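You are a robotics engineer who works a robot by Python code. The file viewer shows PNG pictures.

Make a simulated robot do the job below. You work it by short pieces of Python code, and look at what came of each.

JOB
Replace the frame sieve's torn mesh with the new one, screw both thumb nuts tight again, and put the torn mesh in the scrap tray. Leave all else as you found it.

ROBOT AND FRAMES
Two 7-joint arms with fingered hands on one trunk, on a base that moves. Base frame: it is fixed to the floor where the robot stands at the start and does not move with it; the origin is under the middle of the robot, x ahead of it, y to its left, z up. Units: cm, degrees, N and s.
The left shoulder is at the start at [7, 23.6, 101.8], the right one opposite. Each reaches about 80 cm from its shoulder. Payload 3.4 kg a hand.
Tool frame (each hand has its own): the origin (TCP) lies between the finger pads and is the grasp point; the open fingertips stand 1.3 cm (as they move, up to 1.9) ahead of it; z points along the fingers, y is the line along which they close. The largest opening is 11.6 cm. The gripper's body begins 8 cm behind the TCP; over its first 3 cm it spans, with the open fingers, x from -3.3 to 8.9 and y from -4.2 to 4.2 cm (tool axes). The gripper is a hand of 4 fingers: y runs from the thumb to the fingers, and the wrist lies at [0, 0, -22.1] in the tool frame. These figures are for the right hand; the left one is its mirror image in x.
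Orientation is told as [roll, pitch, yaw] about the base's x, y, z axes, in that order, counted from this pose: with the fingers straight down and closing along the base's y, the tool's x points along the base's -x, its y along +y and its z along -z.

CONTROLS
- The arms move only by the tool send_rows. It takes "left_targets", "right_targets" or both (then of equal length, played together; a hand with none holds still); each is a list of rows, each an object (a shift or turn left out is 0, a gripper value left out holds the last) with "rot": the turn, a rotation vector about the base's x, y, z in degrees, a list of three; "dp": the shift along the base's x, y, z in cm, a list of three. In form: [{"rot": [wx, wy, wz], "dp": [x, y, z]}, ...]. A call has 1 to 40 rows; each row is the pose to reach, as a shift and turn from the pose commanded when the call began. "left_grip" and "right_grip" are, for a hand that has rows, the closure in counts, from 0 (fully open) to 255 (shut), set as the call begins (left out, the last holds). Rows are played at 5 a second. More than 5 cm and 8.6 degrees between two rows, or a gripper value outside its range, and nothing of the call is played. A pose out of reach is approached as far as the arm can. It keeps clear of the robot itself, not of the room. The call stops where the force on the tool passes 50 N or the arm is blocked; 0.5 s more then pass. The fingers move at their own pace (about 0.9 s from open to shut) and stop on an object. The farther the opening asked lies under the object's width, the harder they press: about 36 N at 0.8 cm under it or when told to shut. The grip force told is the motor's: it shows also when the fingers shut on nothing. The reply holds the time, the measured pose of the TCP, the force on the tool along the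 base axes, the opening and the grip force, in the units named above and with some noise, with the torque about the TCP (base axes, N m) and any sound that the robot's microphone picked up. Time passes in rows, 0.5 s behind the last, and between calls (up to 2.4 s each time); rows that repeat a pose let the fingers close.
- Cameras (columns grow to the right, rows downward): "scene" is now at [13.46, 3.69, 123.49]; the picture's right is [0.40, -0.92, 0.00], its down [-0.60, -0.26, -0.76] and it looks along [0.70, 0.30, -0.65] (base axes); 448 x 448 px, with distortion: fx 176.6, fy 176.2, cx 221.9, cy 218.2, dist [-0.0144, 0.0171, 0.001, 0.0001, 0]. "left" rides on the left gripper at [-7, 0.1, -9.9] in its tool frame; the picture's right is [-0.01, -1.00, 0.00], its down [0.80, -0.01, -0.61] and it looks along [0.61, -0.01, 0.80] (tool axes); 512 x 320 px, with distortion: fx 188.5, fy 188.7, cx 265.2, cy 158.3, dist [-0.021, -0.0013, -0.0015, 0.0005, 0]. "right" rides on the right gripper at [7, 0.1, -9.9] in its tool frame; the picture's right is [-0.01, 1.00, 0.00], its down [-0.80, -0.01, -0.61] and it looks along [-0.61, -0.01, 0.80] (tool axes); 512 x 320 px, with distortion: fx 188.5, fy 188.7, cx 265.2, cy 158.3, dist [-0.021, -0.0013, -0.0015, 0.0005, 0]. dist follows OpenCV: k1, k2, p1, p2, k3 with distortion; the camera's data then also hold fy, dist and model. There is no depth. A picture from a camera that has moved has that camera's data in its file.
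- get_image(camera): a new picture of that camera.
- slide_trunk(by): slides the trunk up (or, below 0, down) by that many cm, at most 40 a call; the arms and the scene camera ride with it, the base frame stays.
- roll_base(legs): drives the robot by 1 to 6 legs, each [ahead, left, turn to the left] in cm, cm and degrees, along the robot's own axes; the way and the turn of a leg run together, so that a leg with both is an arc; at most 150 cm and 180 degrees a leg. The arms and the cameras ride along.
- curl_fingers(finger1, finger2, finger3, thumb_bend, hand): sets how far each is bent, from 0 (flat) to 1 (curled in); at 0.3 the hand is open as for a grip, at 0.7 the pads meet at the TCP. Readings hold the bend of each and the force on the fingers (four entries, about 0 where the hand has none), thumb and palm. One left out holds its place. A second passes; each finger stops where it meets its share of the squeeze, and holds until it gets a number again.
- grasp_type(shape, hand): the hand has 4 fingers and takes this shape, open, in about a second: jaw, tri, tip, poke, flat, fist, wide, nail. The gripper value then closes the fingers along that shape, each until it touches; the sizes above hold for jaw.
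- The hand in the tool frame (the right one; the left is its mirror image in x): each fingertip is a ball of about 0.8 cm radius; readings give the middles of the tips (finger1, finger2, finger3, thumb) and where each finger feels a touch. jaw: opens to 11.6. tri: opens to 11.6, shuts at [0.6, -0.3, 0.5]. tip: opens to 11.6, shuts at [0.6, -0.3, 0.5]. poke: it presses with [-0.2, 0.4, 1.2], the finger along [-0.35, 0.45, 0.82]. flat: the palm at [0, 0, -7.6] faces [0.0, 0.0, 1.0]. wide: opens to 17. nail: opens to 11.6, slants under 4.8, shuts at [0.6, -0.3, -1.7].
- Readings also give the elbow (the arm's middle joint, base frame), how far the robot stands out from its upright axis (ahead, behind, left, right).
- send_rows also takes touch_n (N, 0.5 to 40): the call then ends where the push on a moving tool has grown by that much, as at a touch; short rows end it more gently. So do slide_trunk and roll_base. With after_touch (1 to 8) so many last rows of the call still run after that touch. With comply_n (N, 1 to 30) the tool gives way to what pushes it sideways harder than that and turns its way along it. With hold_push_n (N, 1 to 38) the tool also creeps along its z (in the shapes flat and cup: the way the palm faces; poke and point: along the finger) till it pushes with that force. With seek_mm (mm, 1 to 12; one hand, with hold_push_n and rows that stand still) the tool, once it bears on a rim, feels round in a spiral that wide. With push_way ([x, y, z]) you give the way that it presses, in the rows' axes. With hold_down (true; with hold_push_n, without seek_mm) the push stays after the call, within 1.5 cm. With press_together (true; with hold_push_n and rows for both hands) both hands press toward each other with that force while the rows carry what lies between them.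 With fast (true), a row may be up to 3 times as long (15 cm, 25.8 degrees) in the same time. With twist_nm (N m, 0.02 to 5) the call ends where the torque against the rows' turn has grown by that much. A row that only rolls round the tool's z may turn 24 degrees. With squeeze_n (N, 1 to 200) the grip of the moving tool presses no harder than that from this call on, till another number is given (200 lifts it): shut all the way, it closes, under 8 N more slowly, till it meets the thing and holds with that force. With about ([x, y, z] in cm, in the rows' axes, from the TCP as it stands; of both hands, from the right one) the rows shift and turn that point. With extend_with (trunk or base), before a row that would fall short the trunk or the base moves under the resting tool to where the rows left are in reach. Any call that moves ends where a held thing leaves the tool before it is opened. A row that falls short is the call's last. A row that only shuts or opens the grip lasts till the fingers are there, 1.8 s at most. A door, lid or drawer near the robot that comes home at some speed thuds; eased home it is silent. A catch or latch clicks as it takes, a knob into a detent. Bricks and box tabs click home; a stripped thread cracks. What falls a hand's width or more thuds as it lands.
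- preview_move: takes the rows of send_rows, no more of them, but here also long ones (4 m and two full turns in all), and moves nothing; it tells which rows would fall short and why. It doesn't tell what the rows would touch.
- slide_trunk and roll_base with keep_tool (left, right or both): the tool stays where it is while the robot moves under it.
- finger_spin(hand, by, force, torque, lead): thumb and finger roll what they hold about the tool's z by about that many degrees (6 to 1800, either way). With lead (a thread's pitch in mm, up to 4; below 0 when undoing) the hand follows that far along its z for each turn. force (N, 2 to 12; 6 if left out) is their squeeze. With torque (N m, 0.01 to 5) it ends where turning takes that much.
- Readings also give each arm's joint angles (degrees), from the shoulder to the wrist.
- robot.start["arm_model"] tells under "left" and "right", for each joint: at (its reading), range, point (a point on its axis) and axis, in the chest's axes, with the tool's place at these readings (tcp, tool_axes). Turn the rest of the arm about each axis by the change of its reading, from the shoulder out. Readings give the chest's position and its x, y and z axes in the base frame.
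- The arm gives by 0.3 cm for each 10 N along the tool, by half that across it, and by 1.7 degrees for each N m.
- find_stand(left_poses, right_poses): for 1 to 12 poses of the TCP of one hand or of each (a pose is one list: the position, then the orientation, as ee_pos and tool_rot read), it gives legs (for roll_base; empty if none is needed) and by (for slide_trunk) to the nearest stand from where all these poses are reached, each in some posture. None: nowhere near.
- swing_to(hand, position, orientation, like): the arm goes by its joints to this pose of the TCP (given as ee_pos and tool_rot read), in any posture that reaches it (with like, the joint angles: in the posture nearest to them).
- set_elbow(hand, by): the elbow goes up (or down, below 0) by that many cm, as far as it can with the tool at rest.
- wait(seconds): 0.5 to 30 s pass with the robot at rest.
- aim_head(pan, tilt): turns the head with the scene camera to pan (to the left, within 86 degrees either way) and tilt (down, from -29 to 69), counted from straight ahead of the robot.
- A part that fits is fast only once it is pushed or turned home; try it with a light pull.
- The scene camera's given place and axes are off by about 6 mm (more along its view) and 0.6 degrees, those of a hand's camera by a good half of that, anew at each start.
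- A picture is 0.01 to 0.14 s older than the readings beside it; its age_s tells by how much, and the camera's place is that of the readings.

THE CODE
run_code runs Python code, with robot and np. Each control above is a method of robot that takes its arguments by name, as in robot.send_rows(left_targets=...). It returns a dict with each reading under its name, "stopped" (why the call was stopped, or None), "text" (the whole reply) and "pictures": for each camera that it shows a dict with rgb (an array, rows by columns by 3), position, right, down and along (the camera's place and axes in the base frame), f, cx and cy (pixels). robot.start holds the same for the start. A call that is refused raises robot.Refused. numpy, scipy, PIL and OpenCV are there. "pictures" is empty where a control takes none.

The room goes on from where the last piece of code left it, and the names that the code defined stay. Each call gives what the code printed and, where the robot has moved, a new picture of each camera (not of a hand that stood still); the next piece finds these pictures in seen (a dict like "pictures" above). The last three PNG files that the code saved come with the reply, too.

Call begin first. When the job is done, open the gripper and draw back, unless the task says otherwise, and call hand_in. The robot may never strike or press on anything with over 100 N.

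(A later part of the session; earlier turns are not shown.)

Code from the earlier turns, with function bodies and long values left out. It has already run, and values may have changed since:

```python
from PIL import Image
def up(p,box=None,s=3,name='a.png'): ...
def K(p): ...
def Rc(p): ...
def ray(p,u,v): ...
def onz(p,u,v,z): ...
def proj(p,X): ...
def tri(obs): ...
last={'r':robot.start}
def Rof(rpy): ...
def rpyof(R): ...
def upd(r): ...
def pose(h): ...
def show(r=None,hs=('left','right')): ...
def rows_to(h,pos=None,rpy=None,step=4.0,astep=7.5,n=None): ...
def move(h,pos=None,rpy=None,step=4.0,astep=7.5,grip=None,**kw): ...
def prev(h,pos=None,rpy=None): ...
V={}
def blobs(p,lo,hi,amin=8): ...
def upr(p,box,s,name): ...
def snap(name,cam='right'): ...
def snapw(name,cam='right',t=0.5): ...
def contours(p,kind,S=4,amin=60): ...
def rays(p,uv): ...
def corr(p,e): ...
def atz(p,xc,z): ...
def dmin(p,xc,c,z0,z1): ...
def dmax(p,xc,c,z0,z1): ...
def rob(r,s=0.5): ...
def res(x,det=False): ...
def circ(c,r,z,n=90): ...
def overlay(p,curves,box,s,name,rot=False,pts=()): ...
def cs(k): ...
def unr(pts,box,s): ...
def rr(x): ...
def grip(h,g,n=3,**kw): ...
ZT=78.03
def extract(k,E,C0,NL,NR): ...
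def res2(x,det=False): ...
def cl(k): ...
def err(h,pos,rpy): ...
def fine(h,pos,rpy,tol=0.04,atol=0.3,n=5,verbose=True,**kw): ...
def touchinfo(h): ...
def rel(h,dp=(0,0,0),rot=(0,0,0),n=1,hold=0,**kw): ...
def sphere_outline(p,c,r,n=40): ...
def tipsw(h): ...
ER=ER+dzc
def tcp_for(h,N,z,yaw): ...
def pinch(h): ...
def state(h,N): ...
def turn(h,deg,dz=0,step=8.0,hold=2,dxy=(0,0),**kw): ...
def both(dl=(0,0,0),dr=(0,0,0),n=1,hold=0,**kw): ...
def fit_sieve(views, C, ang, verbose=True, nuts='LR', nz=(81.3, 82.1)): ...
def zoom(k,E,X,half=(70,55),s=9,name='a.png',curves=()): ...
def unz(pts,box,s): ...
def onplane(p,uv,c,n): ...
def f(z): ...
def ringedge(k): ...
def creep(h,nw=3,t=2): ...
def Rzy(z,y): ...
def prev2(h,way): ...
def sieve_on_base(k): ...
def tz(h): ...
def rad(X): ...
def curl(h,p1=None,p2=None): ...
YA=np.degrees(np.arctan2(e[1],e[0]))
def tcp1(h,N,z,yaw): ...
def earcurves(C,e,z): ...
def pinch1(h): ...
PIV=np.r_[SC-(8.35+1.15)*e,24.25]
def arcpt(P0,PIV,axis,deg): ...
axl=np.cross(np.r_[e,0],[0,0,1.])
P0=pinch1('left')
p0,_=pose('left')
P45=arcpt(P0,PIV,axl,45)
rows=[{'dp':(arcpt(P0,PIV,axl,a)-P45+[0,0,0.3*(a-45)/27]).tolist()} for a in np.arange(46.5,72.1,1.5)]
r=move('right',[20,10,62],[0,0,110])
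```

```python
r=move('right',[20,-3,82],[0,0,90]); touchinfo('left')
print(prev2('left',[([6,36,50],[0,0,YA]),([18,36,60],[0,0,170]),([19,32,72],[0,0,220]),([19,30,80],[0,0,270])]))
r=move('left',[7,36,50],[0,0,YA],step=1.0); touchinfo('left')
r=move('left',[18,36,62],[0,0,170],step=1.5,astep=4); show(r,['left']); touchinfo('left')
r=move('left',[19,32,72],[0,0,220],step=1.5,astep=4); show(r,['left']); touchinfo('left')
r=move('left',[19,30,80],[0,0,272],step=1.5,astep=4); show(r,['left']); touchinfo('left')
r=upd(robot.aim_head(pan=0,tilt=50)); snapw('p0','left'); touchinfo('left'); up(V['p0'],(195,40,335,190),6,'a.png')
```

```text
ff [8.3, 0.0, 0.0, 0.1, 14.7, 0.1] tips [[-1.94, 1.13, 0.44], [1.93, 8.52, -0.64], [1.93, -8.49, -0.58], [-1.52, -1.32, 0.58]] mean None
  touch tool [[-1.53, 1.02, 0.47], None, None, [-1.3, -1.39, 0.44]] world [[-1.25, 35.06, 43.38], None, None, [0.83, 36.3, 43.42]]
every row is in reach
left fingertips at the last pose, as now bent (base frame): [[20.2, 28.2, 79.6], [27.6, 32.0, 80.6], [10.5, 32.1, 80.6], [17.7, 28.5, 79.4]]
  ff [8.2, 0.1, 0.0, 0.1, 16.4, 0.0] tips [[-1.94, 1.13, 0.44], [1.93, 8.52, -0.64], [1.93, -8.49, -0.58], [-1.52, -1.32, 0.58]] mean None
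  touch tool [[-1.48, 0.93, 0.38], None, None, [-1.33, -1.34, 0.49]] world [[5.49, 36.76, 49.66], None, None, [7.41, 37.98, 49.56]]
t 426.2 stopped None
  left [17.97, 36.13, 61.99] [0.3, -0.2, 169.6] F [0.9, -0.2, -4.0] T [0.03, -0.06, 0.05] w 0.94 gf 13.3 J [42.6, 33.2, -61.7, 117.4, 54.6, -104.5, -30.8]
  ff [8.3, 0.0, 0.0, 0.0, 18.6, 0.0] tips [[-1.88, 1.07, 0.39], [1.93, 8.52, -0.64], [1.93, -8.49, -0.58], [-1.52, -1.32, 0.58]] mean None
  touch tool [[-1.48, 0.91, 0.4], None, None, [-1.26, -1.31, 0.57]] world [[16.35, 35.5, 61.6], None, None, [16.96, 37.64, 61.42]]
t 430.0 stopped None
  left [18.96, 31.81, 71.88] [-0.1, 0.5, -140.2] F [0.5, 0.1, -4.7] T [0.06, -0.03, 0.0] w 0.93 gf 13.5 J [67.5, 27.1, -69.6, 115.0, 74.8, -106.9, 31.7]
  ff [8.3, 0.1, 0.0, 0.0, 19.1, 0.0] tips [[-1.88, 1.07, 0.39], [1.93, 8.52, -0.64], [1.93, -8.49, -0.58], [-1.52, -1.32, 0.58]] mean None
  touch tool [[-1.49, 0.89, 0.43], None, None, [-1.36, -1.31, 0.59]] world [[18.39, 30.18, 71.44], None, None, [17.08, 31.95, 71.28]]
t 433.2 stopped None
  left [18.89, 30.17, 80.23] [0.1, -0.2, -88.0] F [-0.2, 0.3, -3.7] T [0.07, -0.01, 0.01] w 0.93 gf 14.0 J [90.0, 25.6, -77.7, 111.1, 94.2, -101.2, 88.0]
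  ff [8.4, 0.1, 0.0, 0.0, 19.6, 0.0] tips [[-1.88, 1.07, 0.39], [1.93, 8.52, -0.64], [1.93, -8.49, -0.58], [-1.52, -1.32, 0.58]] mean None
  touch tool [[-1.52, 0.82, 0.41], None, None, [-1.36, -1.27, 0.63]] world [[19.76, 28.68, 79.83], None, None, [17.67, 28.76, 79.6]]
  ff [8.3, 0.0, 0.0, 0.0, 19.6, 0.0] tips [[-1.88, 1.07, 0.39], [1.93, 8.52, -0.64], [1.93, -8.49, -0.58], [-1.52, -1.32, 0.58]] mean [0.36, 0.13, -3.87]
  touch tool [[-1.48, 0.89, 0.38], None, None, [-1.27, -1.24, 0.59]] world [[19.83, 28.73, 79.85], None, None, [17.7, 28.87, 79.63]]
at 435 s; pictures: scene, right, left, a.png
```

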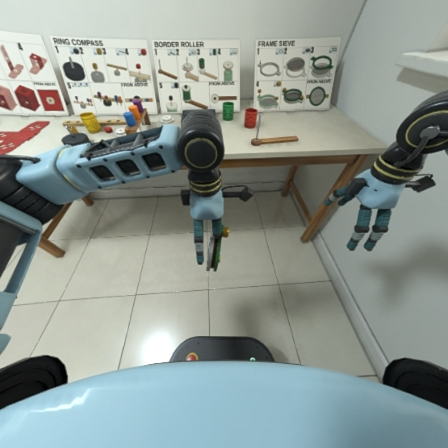

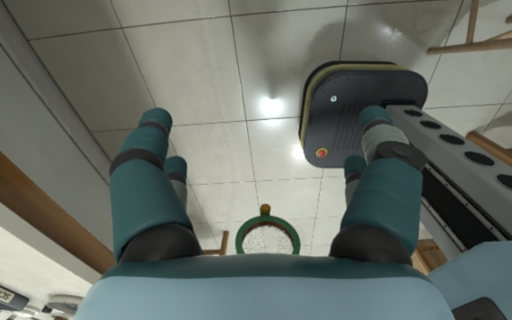

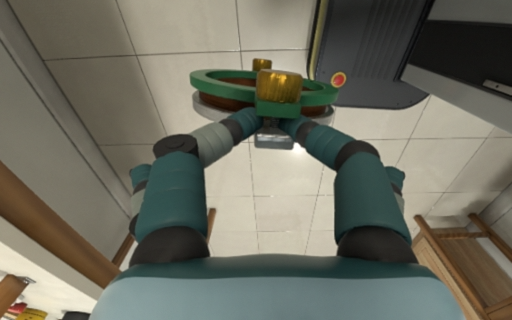

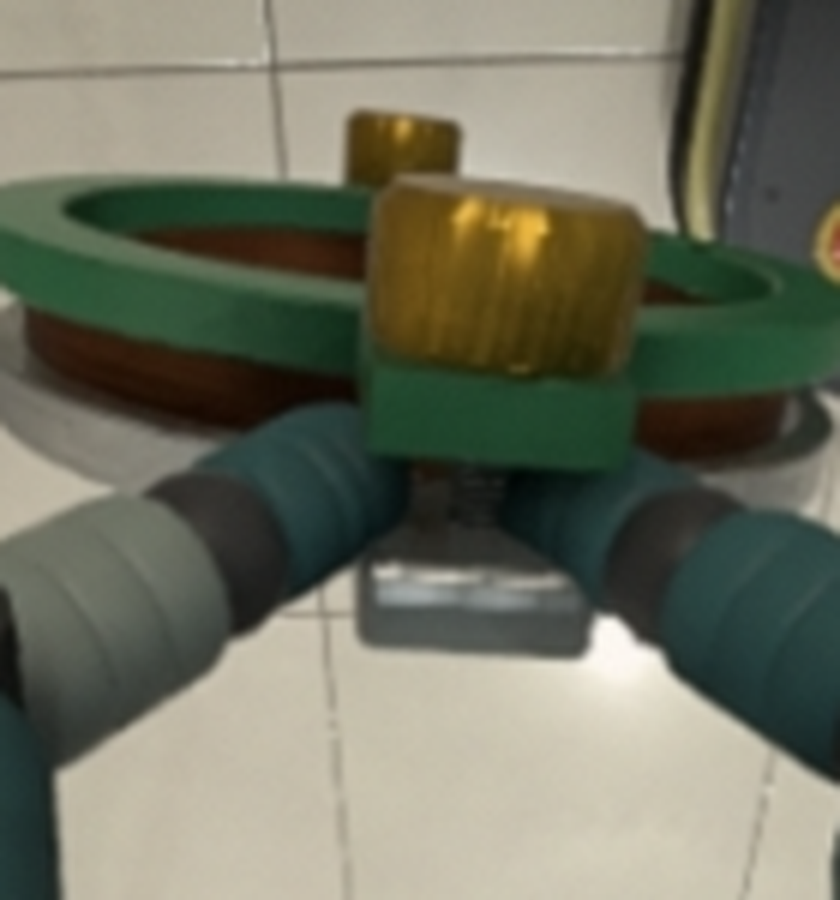

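```python
r=upd(robot.slide_trunk(by=22,touch_n=15)); print(r['stopped']); show(r); touchinfo('left')
r=upd(robot.roll_base(legs=[[25,0,0]],touch_n=15)); print(r['stopped'],r['robot x, y, heading']); touchinfo('left')
r=upd(robot.roll_base(legs=[[21,0.5,0]],touch_n=15)); print(r['stopped'],r['robot x, y, heading']); show(r); touchinfo('left')
r=upd(robot.aim_head(pan=0,tilt=55))
snapw('p1'); 
```

```text
None
t 449.2 stopped None
  left [18.88, 30.02, 102.01] [0.1, -0.2, -88.0] F [-0.8, -0.4, -4.3] T [0.03, 0.0, 0.0] w 0.93 gf 13.8 J [90.5, 25.6, -77.9, 110.9, 94.6, -101.1, 88.0]
  right [19.94, -2.89, 104.18] [0.2, -0.1, 90.5] F [-0.7, -0.1, -0.1] T [-0.01, 0.01, 0.02] w 11.56 gf 0.1 J [134.0, 72.6, -120.8, 120.3, -73.6, 94.0, 44.3]
  ff [8.2, 0.0, 0.0, 0.0, 19.9, 0.0] tips [[-1.88, 1.07, 0.39], [1.93, 8.52, -0.64], [1.93, -8.49, -0.58], [-1.52, -1.32, 0.58]] mean None
  touch tool [[-1.49, 0.91, 0.34], None, None, [-1.3, -1.45, 0.58]] world [[19.84, 28.56, 101.68], None, None, [17.48, 28.67, 101.43]]
None [5.82, 26.74, 0.0]
  ff [8.0, 0.0, 0.0, 0.0, 19.8, 0.0] tips [[-1.88, 1.07, 0.39], [1.93, 8.52, -0.64], [1.93, -8.49, -0.58], [-1.52, -1.32, 0.58]] mean None
  touch tool [[-1.52, 0.93, 0.33], None, None, [-1.31, -1.4, 0.56]] world [[44.99, 28.56, 101.83], None, None, [42.65, 28.69, 101.59]]
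None [26.64, 26.97, 0.0]
t 459.5 stopped None
  left [65.05, 30.58, 102.1] [0.2, -0.2, -87.9] F [-0.3, 0.3, -4.8] T [0.05, 0.03, -0.02] w 0.92 gf 14.0 J [90.5, 25.6, -77.8, 111.0, 94.6, -101.1, 88.0]
  right [66.01, -2.44, 104.18] [0.3, -0.2, 90.6] F [0.4, 0.3, -0.6] T [0.0, 0.02, 0.03] w 11.56 gf 0.1 J [134.1, 72.7, -120.8, 120.4, -73.5, 94.0, 44.3]
  ff [8.1, 0.0, 0.0, 0.0, 20.0, 0.0] tips [[-1.88, 1.07, 0.39], [1.93, 8.52, -0.64], [1.93, -8.49, -0.58], [-1.52, -1.32, 0.58]] mean None
  touch tool [[-1.49, 0.9, 0.28], None, None, [-1.33, -1.42, 0.56]] world [[66.01, 29.12, 101.83], None, None, [63.68, 29.2, 101.54]]
at 461 s; pictures: scene, right, left
```

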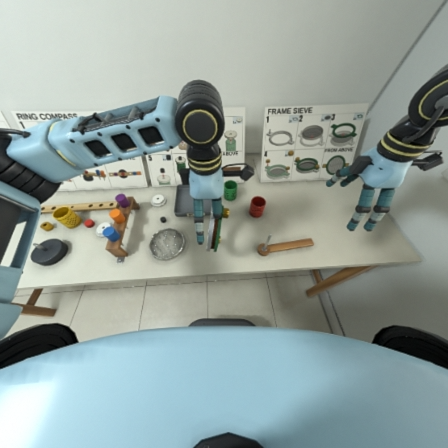

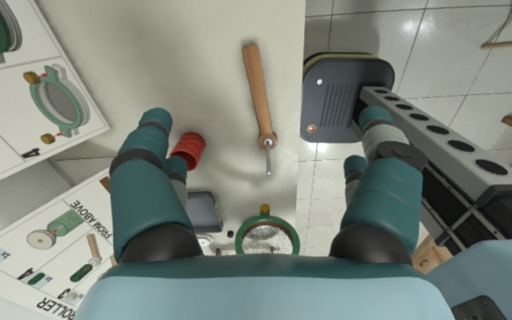

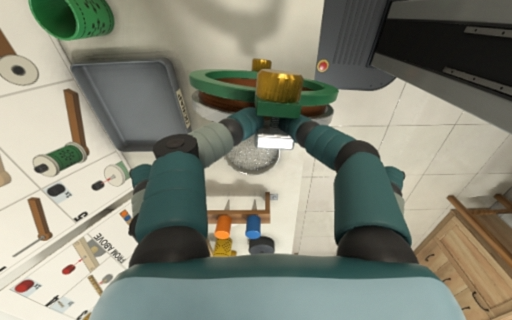

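```python
snap('p2','left')
print(blobs(V['p1'],(15,120,50),(32,255,255),20)); print(blobs(V['p2'],(15,120,50),(32,255,255),20))
up(V['p1'],(225,190,315,260),12,'a.png'); up(V['p2'],(185,45,345,165),8,'b.png')
print(tri([(cs('p1'),264.5,209),(cl('p2'),261,65)])); print(pinch1('left'))
```

```text
[(array([253.9,  68.4]), array([243,  46,  20,  50, 452], dtype=int32)), (array([30.9, 77.4]), array([ 25,  73,  14,  10, 102], dtype=int32)), (array([509. , 120.6]), array([506, 118,   6,   7,  31], dtype=int32)), (array([262. , 134.3]), array([259, 125,   8,  19,  42], dtype=int32)), (array([ 47.1, 138.4]), array([ 42, 135,  12,   8,  74], dtype=int32)), (array([105.1, 183.3]), array([102, 179,   6,   9,  27], dtype=int32)), (array([264.4, 208.5]), array([260, 204,  10,  10,  77], dtype=int32))]
[(array([275.4,  83.1]), array([ 241,   59,   62,   43, 1401], dtype=int32)), (array([228.1,  78.9]), array([220,  78,  20,   4,  34], dtype=int32)), (array([ 67.8, 102.7]), array([65, 90,  7, 30, 55], dtype=int32)), (array([245.8, 209.6]), array([209, 193,  60,  24, 218], dtype=int32)), (array([487.2, 227.1]), array([ 448,  195,   64,   74, 1155], dtype=int32)), (array([ 39.4, 229.9]), array([ 36, 222,   9,  14,  30], dtype=int32)), (array([223. , 247.1]), array([212, 236,  24,  21, 345], dtype=int32))]
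(array([66.05, 28.74, 85.57]), [0.05, 0.05])
[ 65.03  28.68 101.6 ]
at 461 s; pictures: a.png, b.png
```

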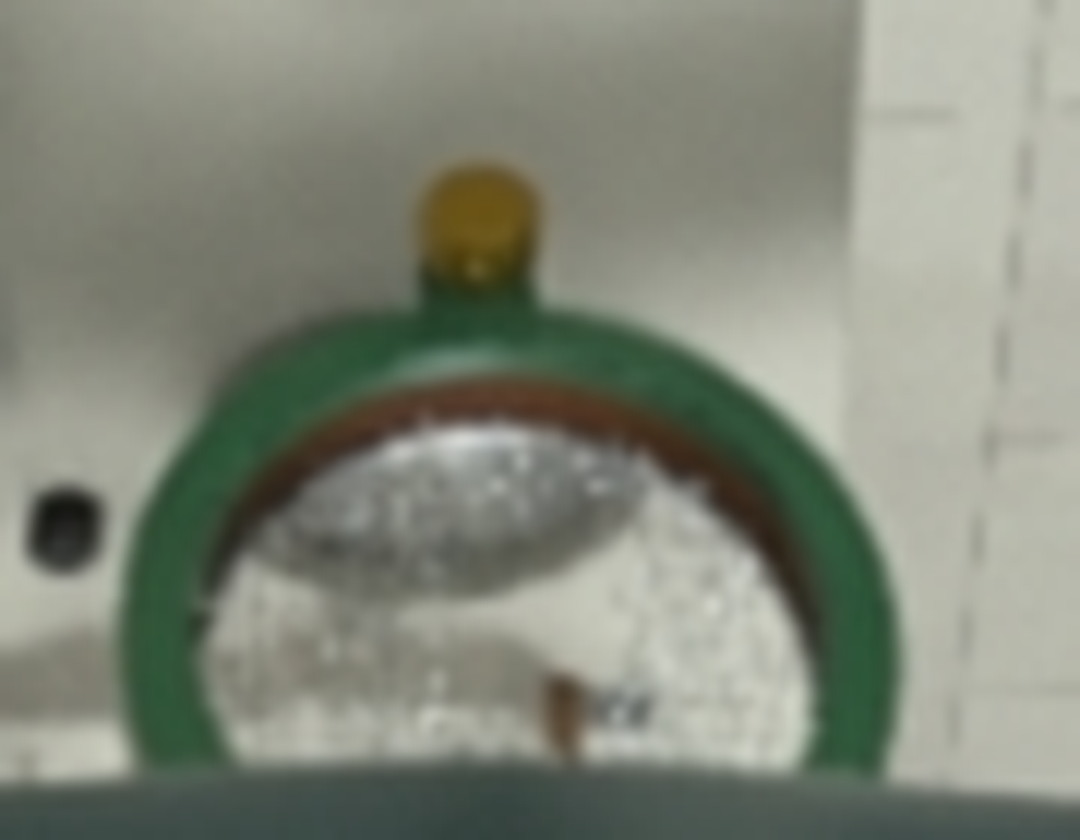

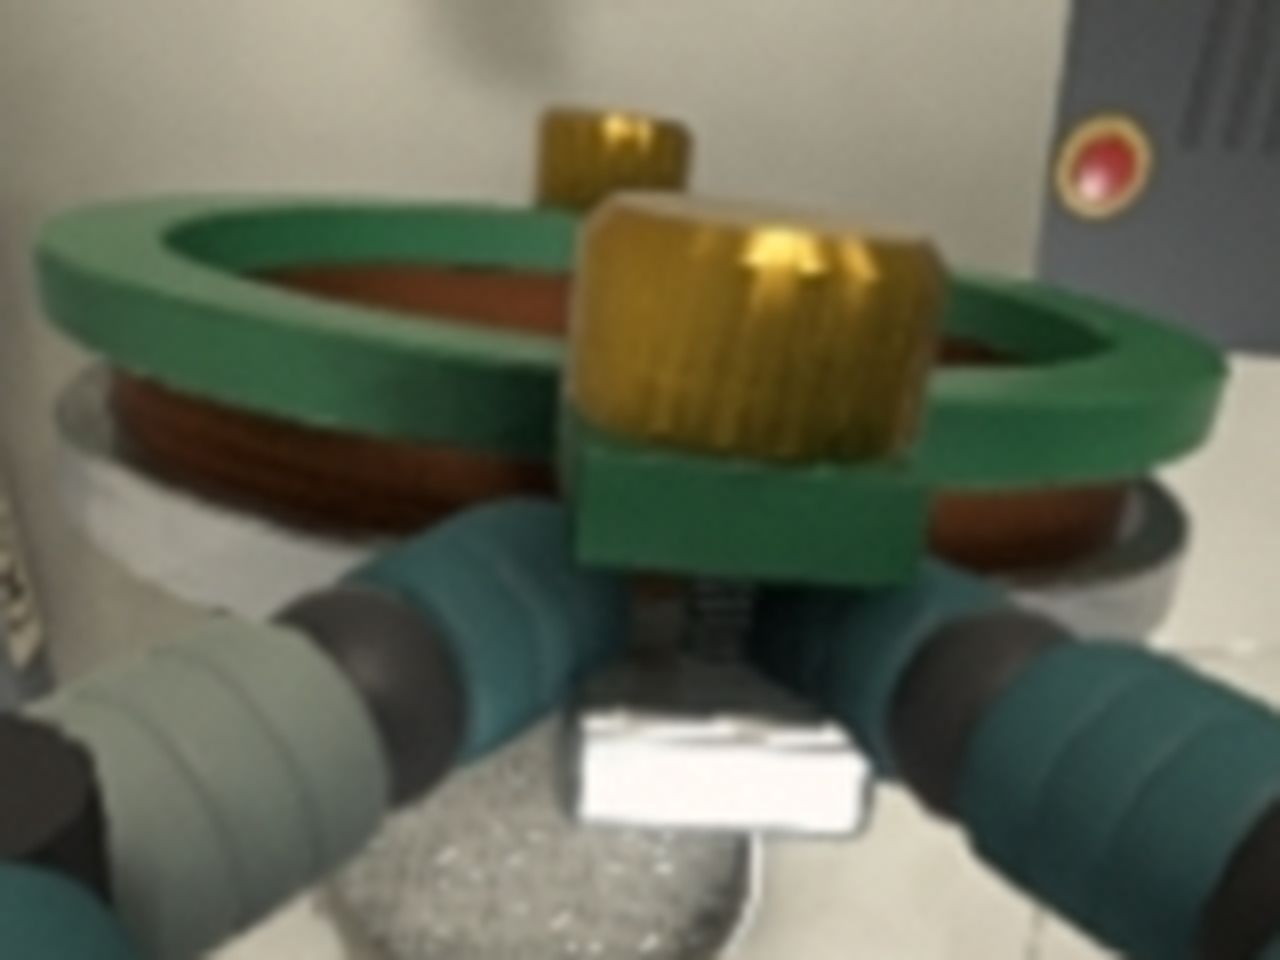

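```python
p0,_=pose('left'); Pp=pinch1('left')
target_pinch=np.array([67.7,16.7,97.5]); d=target_pinch-Pp
r=rel('left',[d[0],d[1],0],n=14); r=rel('left',[0,0,d[2]],n=5,hold=2); show(r,['left']); touchinfo('left'); print(pinch1('left'))
for i in range(12):
    r=rel('left',[0,0,-0.25],n=1,hold=2); print(pinch1('left'),r['left_mean force'])
    if r['left_mean force'][2]>-1.5: break
snapw('p3'); up(V['p3'],(200,130,340,260),8,'a.png')
```

```text
t 465.7 stopped None
  left [67.67, 18.63, 97.99] [0.2, -0.2, -87.9] F [0.6, 0.0, -4.0] T [0.05, -0.02, -0.03] w 0.92 gf 13.6 J [89.1, 1.0, -83.9, 85.2, 88.3, -95.7, 86.1]
  ff [8.0, 0.1, 0.0, 0.0, 20.0, 0.0] tips [[-1.88, 1.07, 0.39], [1.93, 8.52, -0.64], [1.93, -8.49, -0.58], [-1.52, -1.32, 0.58]] mean [0.25, 0.06, -4.11]
  touch tool [[-1.5, 0.92, 0.29], None, None, [-1.29, -1.46, 0.5]] world [[68.65, 17.16, 97.71], None, None, [66.26, 17.29, 97.49]]
[67.62 16.73 97.51]
[67.64 16.68 97.28] [-0.12, -0.33, -3.84]
[67.68 16.61 96.99] [-0.12, -0.11, -4.18]
[67.62 16.78 96.77] [0.55, -0.04, -3.88]
[67.69 16.65 96.45] [0.44, 0.09, -3.68]
[67.75 16.79 96.29] [-0.05, -0.01, -3.85]
[67.65 16.7  96.06] [0.11, 0.16, -1.76]
[67.62 16.71 95.99] [-0.8, 0.36, 2.8]
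at 471 s; pictures: scene, left, a.png
```

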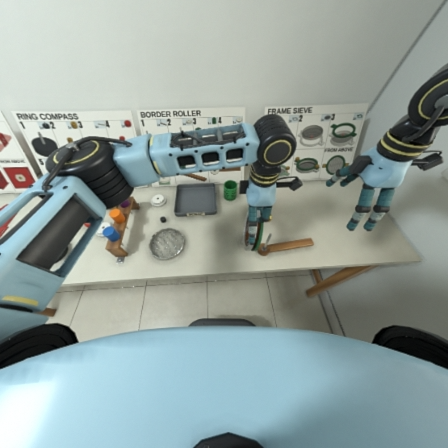

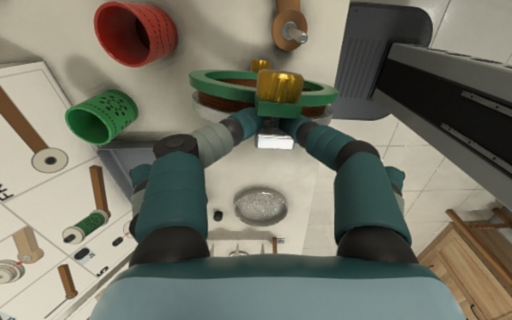

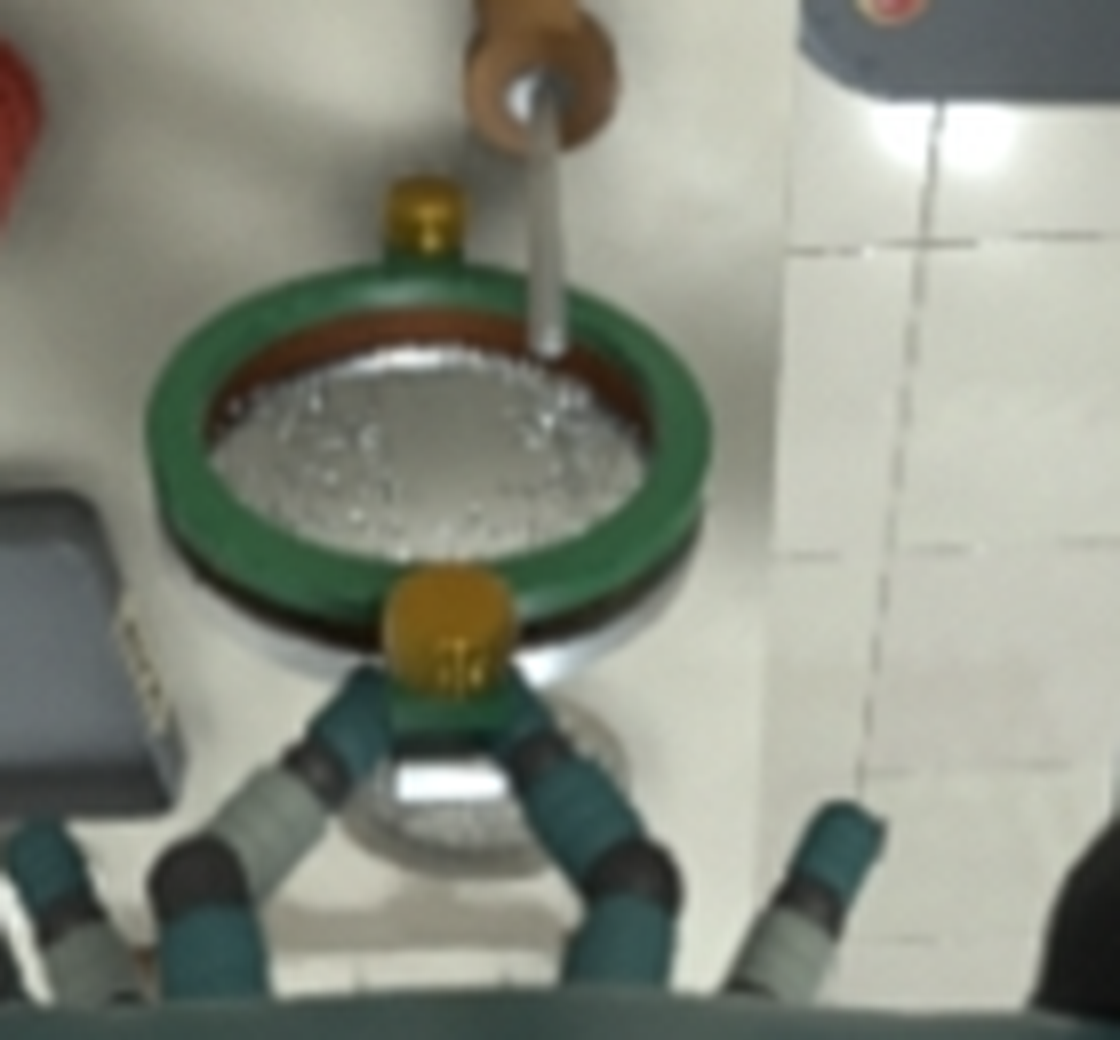

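```python
def laystep(pivot,dang,target_ax):
    r=last['r']; P=pinch1('left'); v=P[1:]-pivot; R_=np.linalg.norm(v); a=np.arctan2(v[0],v[1])
    F=np.array(r.get('left_mean force') or r['left_ft_force']); fa=F[1]*np.sin(a)+F[2]*np.cos(a)
    dr=np.clip((fa-target_ax(a))*0.02,-0.15,0.15); a2=a+np.radians(dang)
    d=(R_+dr)*np.array([np.sin(a2),np.cos(a2)])-v
    r=rel('left',[0,d[0],d[1]],n=2,hold=2)
    print(f"a {np.degrees(a2):.1f} R {R_:.2f} P {pinch1('left')} F {r['left_mean force']} T {r['left_wrist_torque']} ff {r['left_finger forces']} w {r['left_width']}")
    return r
tg=lambda a:-0.5*np.cos(a)
for i in range(3): r=laystep(np.array([16.6,ZT]),2.6,tg)
Pv=pinch1('left'); PV=np.array([Pv[1]+1.45,ZT]); print(PV)
for i in range(12):
    r=laystep(PV,4,tg)
    if r['stopped'] or np.abs(r['left_mean force']).max()>12: break
snapw('p4'); up(V['p4'],(200,130,340,260),8,'a.png')
```

```text
a 3.0 R 17.95 P [67.55 17.52 95.96] F [-0.37, 0.32, 0.87] T [-0.08, 0.06, -0.01] ff [8.7, 0.0, 0.0, 0.0, 20.3, 0.0] w 0.91
a 5.5 R 17.95 P [67.66 18.27 95.99] F [-0.67, -0.74, 3.06] T [-0.15, 0.11, -0.02] ff [9.3, 0.0, 0.0, 0.0, 21.8, 0.0] w 0.91
a 7.9 R 18.03 P [67.7  19.13 95.91] F [-0.83, -0.06, 0.55] T [-0.12, 0.1, 0.01] ff [9.0, 0.1, 0.0, 0.0, 22.2, 0.0] w 0.84
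[20.58 78.03]
a -0.6 R 17.94 P [67.7  20.55 95.95] F [-0.13, -0.2, -2.37] T [0.01, -0.01, 0.02] ff [9.8, 0.0, 0.0, 0.1, 21.7, 0.0] w 0.78
a 3.9 R 17.92 P [67.46 21.72 95.94] F [-0.55, -0.49, 0.16] T [-0.14, 0.04, 0.0] ff [11.5, 0.1, 0.0, 0.0, 23.1, 0.1] w 0.77
a 7.6 R 17.95 P [67.5  22.82 95.96] F [0.06, -1.26, 3.63] T [-0.28, 0.02, 0.02] ff [12.2, 0.0, 0.0, 0.1, 22.7, 0.0] w 0.77
a 11.1 R 18.07 P [67.41 24.21 95.87] F [0.14, -0.51, 3.31] T [-0.38, -0.03, -0.01] ff [67.5, 0.0, 0.0, 0.0, 10.6, 0.1] w 0.06
a 15.5 R 18.20 P [67.42 25.17 95.92] F [-0.41, -3.16, 5.81] T [-0.67, 0.04, -0.02] ff [70.8, 0.0, 0.0, 0.0, 11.2, 0.1] w 0.06
a 18.4 R 18.47 P [67.24 26.51 95.61] F [0.11, -3.26, 8.07] T [-0.92, -0.01, 0.01] ff [91.3, 0.0, 0.0, 0.1, 11.5, 0.0] w 0.06
a 22.6 R 18.55 P [67.35 27.56 95.64] F [0.01, -5.81, 14.61] T [-1.21, -0.03, -0.02] ff [109.5, 0.0, 0.0, 0.0, 13.8, 0.1] w 0.09
at 481 s; pictures: scene, left, a.png
```

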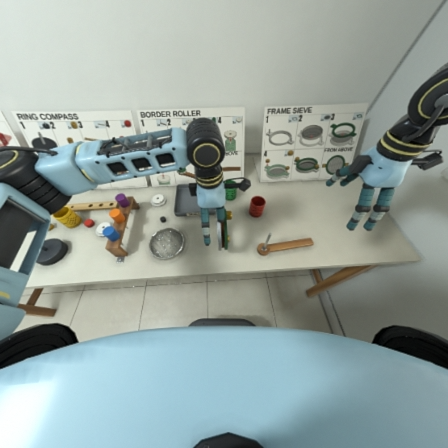

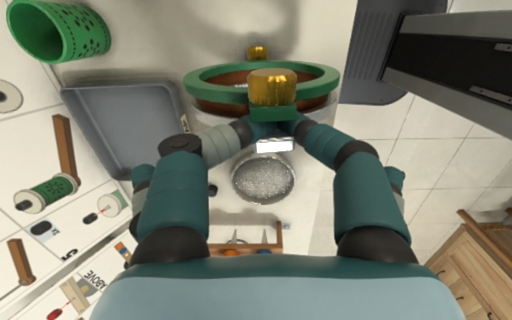

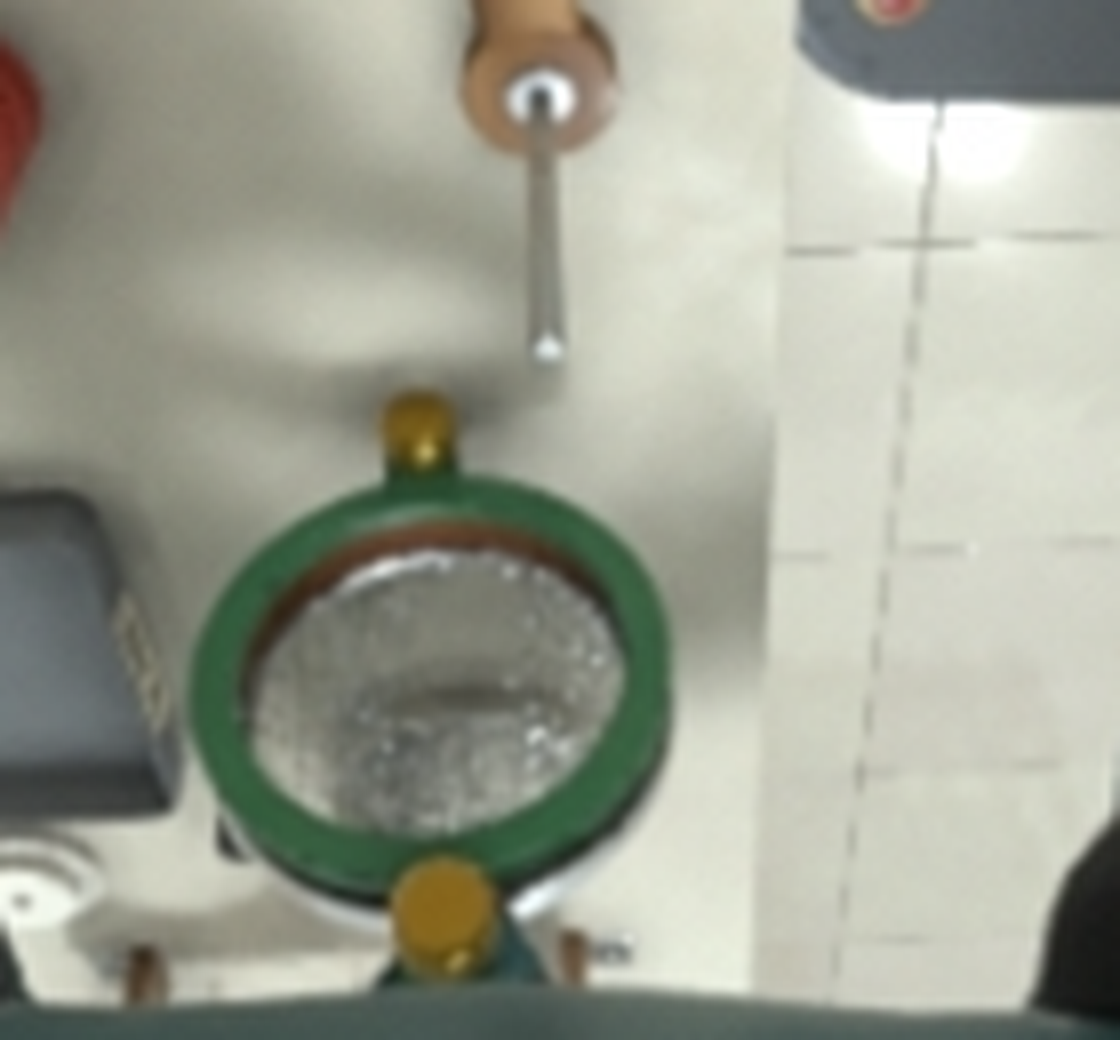

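```python
r=rel('left',[0,-0.7,0.8],n=3,hold=3); show(r,['left']); touchinfo('left'); print(r['left_bend'])
snapw('p5','left'); touchinfo('left'); up(V['p5'],(185,35,345,165),8,'b.png')
```

```text
t 482.6 stopped None
  left [67.67, 29.16, 96.15] [0.2, -0.8, -88.0] F [0.5, -2.0, 0.5] T [-0.37, 0.02, 0.01] w 0.08 gf 33.9 J [86.0, 23.3, -83.9, 105.1, 87.4, -94.4, 83.6]
  ff [54.4, 0.1, 0.1, 0.0, 13.0, 0.1] tips [[-1.87, 0.45, -0.09], [1.93, 8.52, -0.64], [1.93, -8.49, -0.58], [-1.72, -1.15, 0.63]] mean [-0.12, -1.5, 0.78]
  touch tool [[-1.47, 0.91, 0.44], None, None, [-1.42, -1.24, 0.3]] world [[68.63, 27.72, 95.73], None, None, [66.48, 27.69, 95.87]]
[0.73, 0.08, 0.09, 0.69]
  ff [53.7, 0.0, 0.0, 0.0, 13.1, 0.0] tips [[-1.87, 0.45, -0.09], [1.93, 8.52, -0.64], [1.93, -8.49, -0.58], [-1.72, -1.15, 0.63]] mean [-0.38, -1.77, 0.47]
  touch tool [[-1.6, 0.88, 0.39], None, None, [-1.5, -1.27, 0.32]] world [[68.61, 27.59, 95.79], None, None, [66.45, 27.61, 95.85]]
at 483 s; pictures: scene, left, b.png
```

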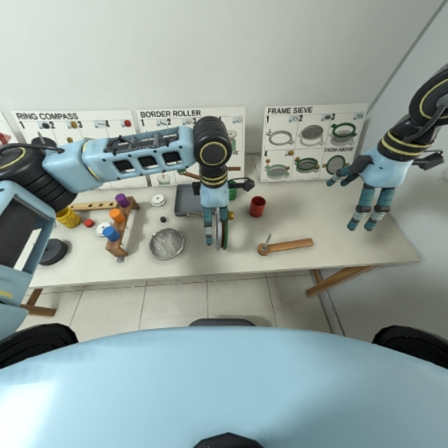

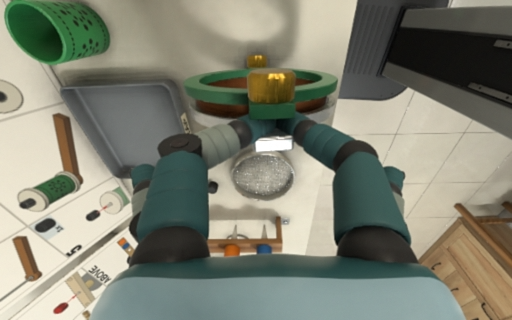

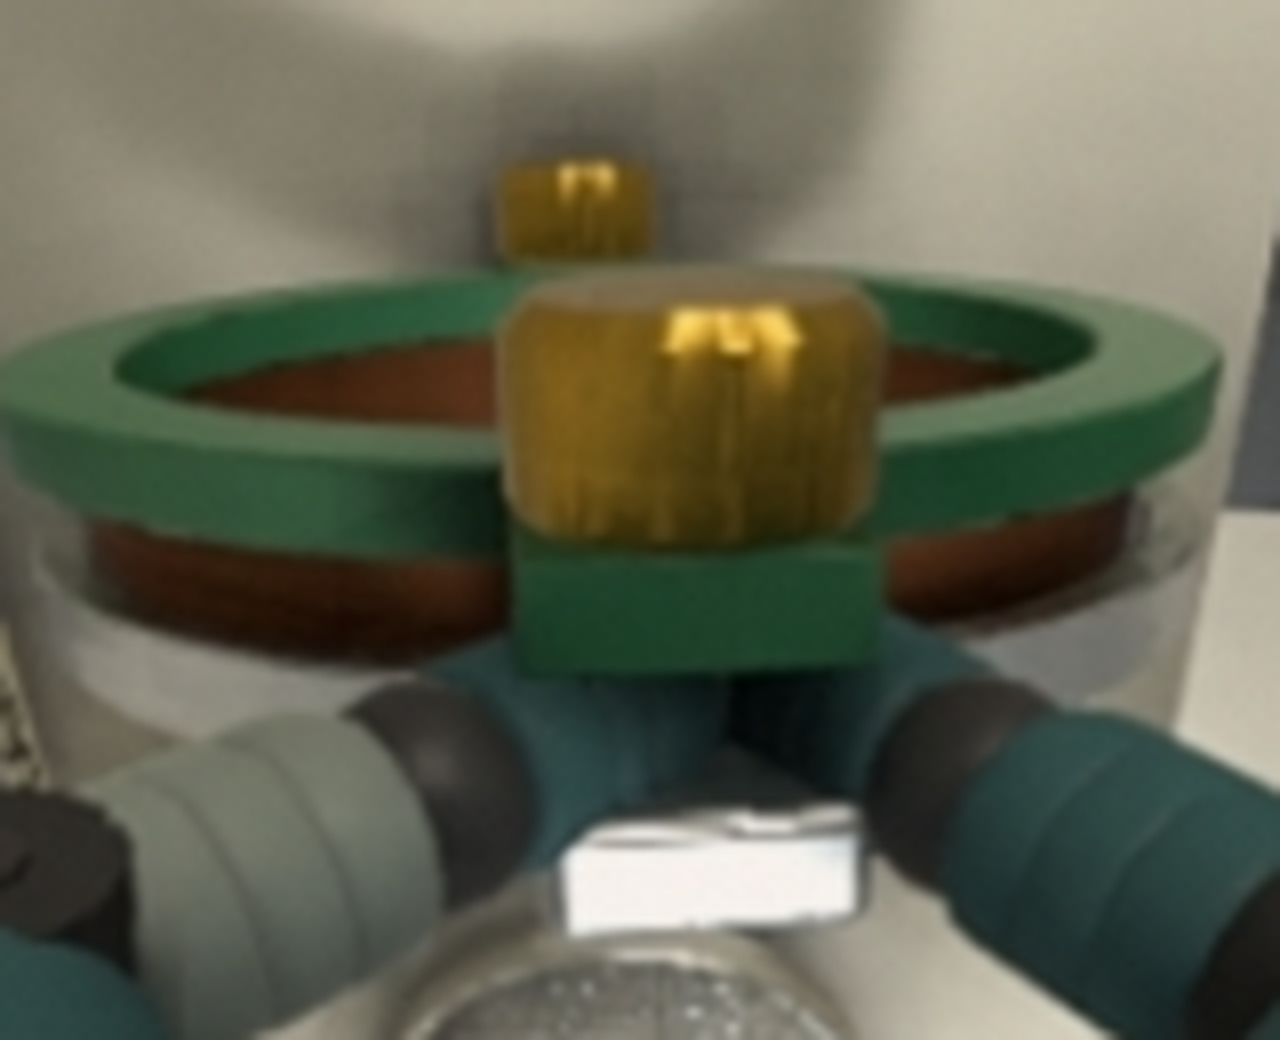

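```python
def foot():
    p=snap('ft'); b=[x for x in blobs(p,(15,120,50),(32,255,255),25) if 235<x[0][0]<285 and 140<x[0][1]<200]
    b=min(b,key=lambda x:abs(x[1][4]-70)); return onz(cs('ft'),*b[0],79.35)
print(foot())
for i in range(3):
    r=rel('left',[0,-0.6,0.06],n=1,hold=3); print(pinch1('left'),r['left_mean force'],r['left_wrist_torque'],r['left_finger forces'],foot())
```

```text
[69.21 27.44 79.35]
[67.36 26.72 95.8 ] [-0.14, -0.64, -0.56] [-0.19, 0.01, -0.02] [40.3, 0.0, 0.0, 0.1, 12.1, 0.0] [69.21 27.43 79.35]
[67.54 26.23 95.91] [-0.21, 0.3, -0.72] [0.08, 0.04, 0.0] [10.6, 0.0, 0.1, 0.0, 5.7, 0.1] [69.27 27.21 79.35]
[67.56 25.44 95.81] [-0.1, 0.31, -1.98] [0.05, 0.0, -0.01] [9.9, 0.0, 0.0, 0.0, 5.7, 0.1] [69.38 26.45 79.35]
at 486 s; pictures: scene, left
```

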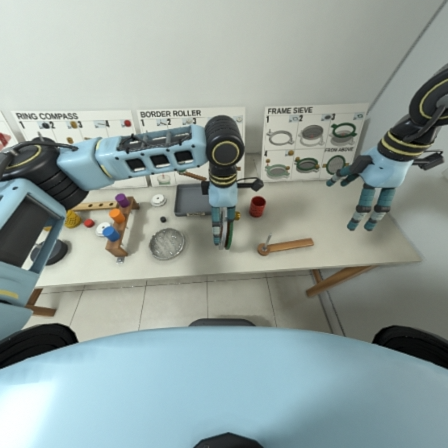

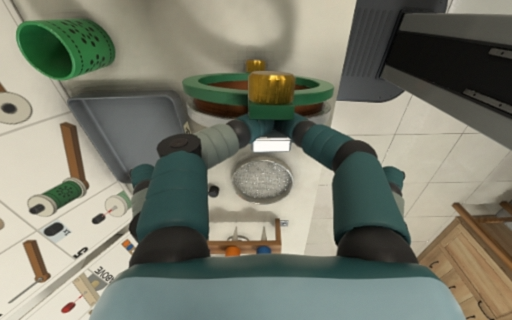

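```python
r=rel('left',[0,-7.6,0.0],n=16,hold=3); print(pinch1('left'),r['left_mean force'],r['left_wrist_torque'],r['left_finger forces'])
if r['left_mean force'][2]<-1.5: r=rel('left',[0,0,-0.12],n=1,hold=3); print(pinch1('left'),r['left_mean force'])
touchinfo('left')
r=upd(robot.curl_fingers(hand='left',finger1=0.69)); touchinfo('left')
r=upd(robot.curl_fingers(hand='left',finger1=0.66)); touchinfo('left')
r=upd(robot.curl_fingers(hand='left',thumb_bend=0.665)); upd(robot.wait(seconds=1)); touchinfo('left'); print(last['r']['left_bend'])
snapw('p6','left'); snap('p7'); up(V['p6'],(185,35,345,165),7,'a.png'); up(V['p7'],(200,130,340,260),7,'b.png')
```

```text
STOP stopped in row 5 (left hand): the held thing left the tool; the commanded pose is now the measured one
Traceback (most recent call last):
  File "code79", line 2, in <module>
    r=rel('left',[0,-7.6,0.0],n=16,hold=3); print(pinch1('left'),r['left_mean force'],r['left_wrist_torque'],r['left_finger forces'])
                                                                 ~^^^^^^^^^^^^^^^^^^^
KeyError: 'left_mean force'
at 487 s; pictures: scene, left
```

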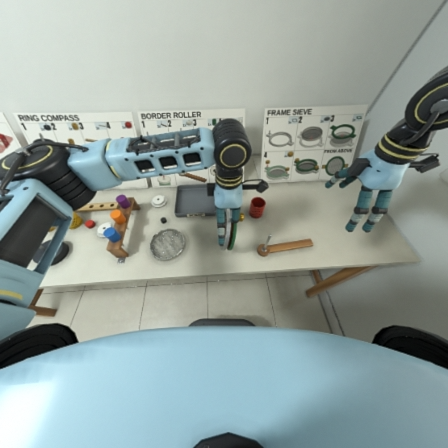

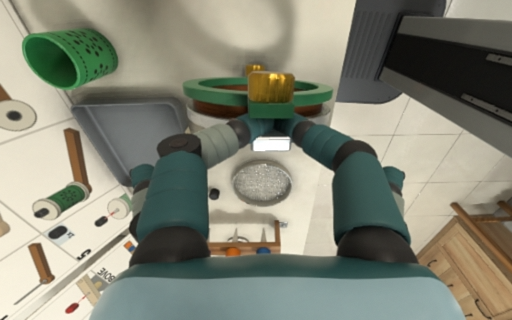

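```python
show(None,['left']); touchinfo('left')
snapw('p6','left'); snap('p7'); touchinfo('left'); print(last['r']['left_bend'],last['r']['left_wrist_torque'],pinch1('left'))
up(V['p6'],(185,35,345,165),7,'a.png'); up(V['p7'],(200,130,340,260),7,'b.png')
```

```text
t 487.3 stopped stopped in row 5 (left hand): the held thing left the tool; the commanded pose is now the measured one
  left [67.78, 26.24, 96.22] [0.0, 0.2, -87.8] F [-0.8, 0.5, 0.7] T [0.1, 0.0, 0.04] w 0.11 gf 12.6 J [86.0, 16.4, -84.8, 99.5, 86.8, -94.7, 85.0]
  ff [17.4, 0.0, 0.0, 0.0, 6.7, 0.1] tips [[-1.86, 0.47, 0.15], [1.93, 8.52, -0.64], [1.93, -8.49, -0.58], [-1.67, -1.03, 0.5]] mean None
  touch tool [[-1.98, 0.66, 0.12], None, None, [-1.42, -1.11, 0.75]] world [[68.52, 24.29, 96.09], None, None, [66.73, 24.78, 95.47]]
  ff [17.3, 0.0, 0.0, 0.1, 6.4, 0.0] tips [[-1.8, 0.66, 0.16], [1.93, 8.52, -0.64], [1.93, -8.49, -0.58], [-1.67, -1.03, 0.5]] mean [-0.18, 0.45, 1.02]
  touch tool [[-2.08, 0.72, 0.21], None, None, [-1.38, -1.09, 0.59]] world [[68.56, 24.17, 96.0], None, None, [66.72, 24.8, 95.62]]
[0.72, 0.08, 0.09, 0.7] [0.1, 0.04, 0.03] [67.65 24.31 95.88]
at 488 s; pictures: scene, a.png, b.png
```

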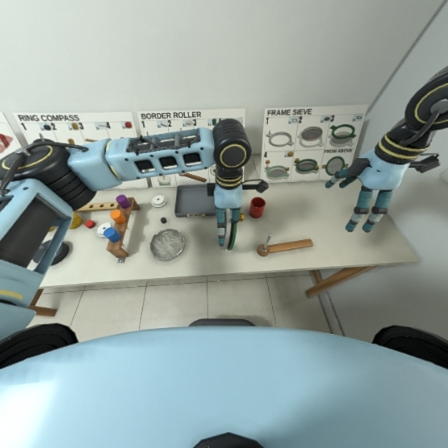

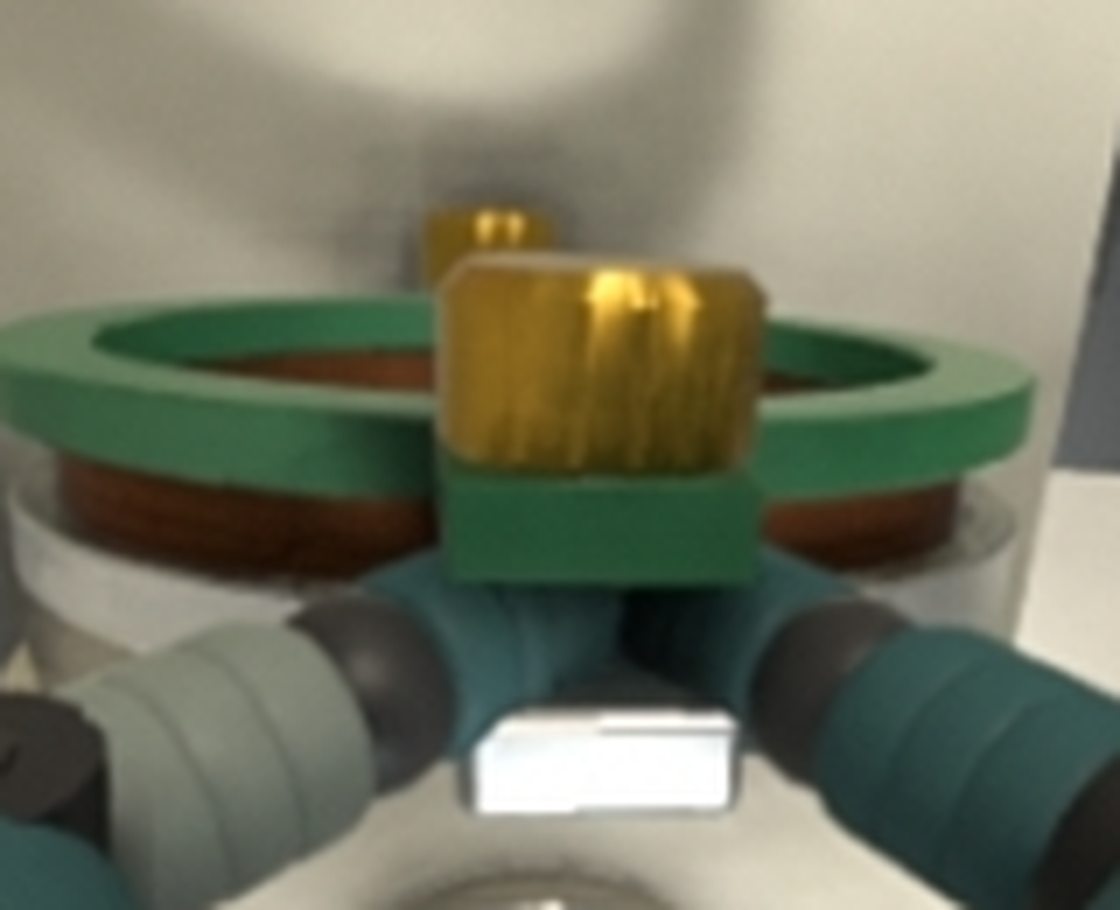

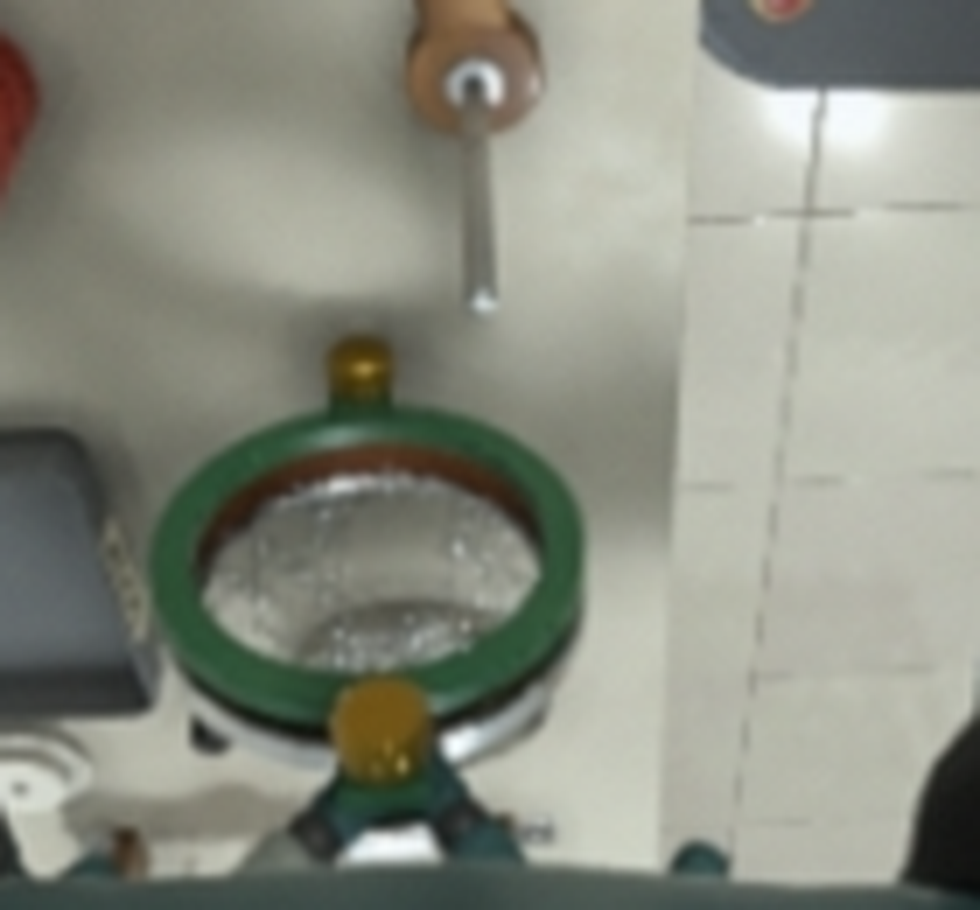

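```python
def Fm(h):
    r=last['r']; return np.array(r.get(h+'_mean force') or r[h+'_ft_force'])
def tiltstep(h,rv,dp=(0,0,0),pt=None,n=2,hold=2):
    p,R=pose(h); ab=(pinch1(h) if pt is None else np.array(pt))-p
    rows=[{'dp':(np.array(dp,float)*(i+1)/n).tolist(),'rot':(np.array(rv,float)*(i+1)/n).tolist()} for i in range(n)]
    r=upd(robot.send_rows(**{h+'_targets':rows+[rows[-1]]*hold},about=ab.tolist()))
    if r['stopped']: print('STOP',r['stopped'])
    return r
for i in range(9):
    fz=Fm('left')[2]; dz=np.clip((fz+2.0)*0.03,-0.12,0.15)
    r=tiltstep('left',(-3,0,0),(0,0,dz)); print(r['left_tool_rot'],pinch1('left'),Fm('left'),r['left_wrist_torque'],r['left_finger forces'],r['left_width'])
    if r['stopped'] or max(r['left_finger forces'])>45: break
snapw('p8','left'); snap('p9'); up(V['p8'],(185,35,345,165),7,'a.png'); up(V['p9'],(200,130,340,260),7,'b.png')
```

```text
[0.1, -2.7, -87.8] [67.79 24.31 95.97] [-0.04  0.49 -1.35] [0.13, -0.02, -0.01] [18.6, 0.0, 0.1, 0.1, 5.2, 0.0] 0.07
[0.0, -6.0, -87.8] [67.8  24.31 95.94] [-0.09  0.03  0.07] [0.09, 0.06, 0.03] [10.4, 0.1, 0.0, 0.0, 6.5, 0.1] 0.06
[-0.4, -8.6, -87.6] [67.81 24.33 95.99] [-0.42 -0.23  0.1 ] [0.1, 0.03, -0.03] [10.7, 0.1, 0.0, 0.0, 6.2, 0.0] 0.07
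[-0.3, -11.9, -87.7] [67.87 24.32 96.09] [-0.18 -0.02 -0.23] [0.12, 0.03, -0.03] [11.6, 0.0, 0.0, 0.0, 6.0, 0.0] 0.07
STOP stopped in row 4 (left hand): the held thing left the tool; the commanded pose is now the measured one
[-0.8, -14.8, -87.7] [67.82 24.36 96.12] [-0.06 -0.04 -1.8 ] [0.1, 0.04, -0.02] [12.6, 0.0, 0.0, 0.0, 5.8, 0.0] 0.07
at 494 s; pictures: scene, left, a.png, b.png
```

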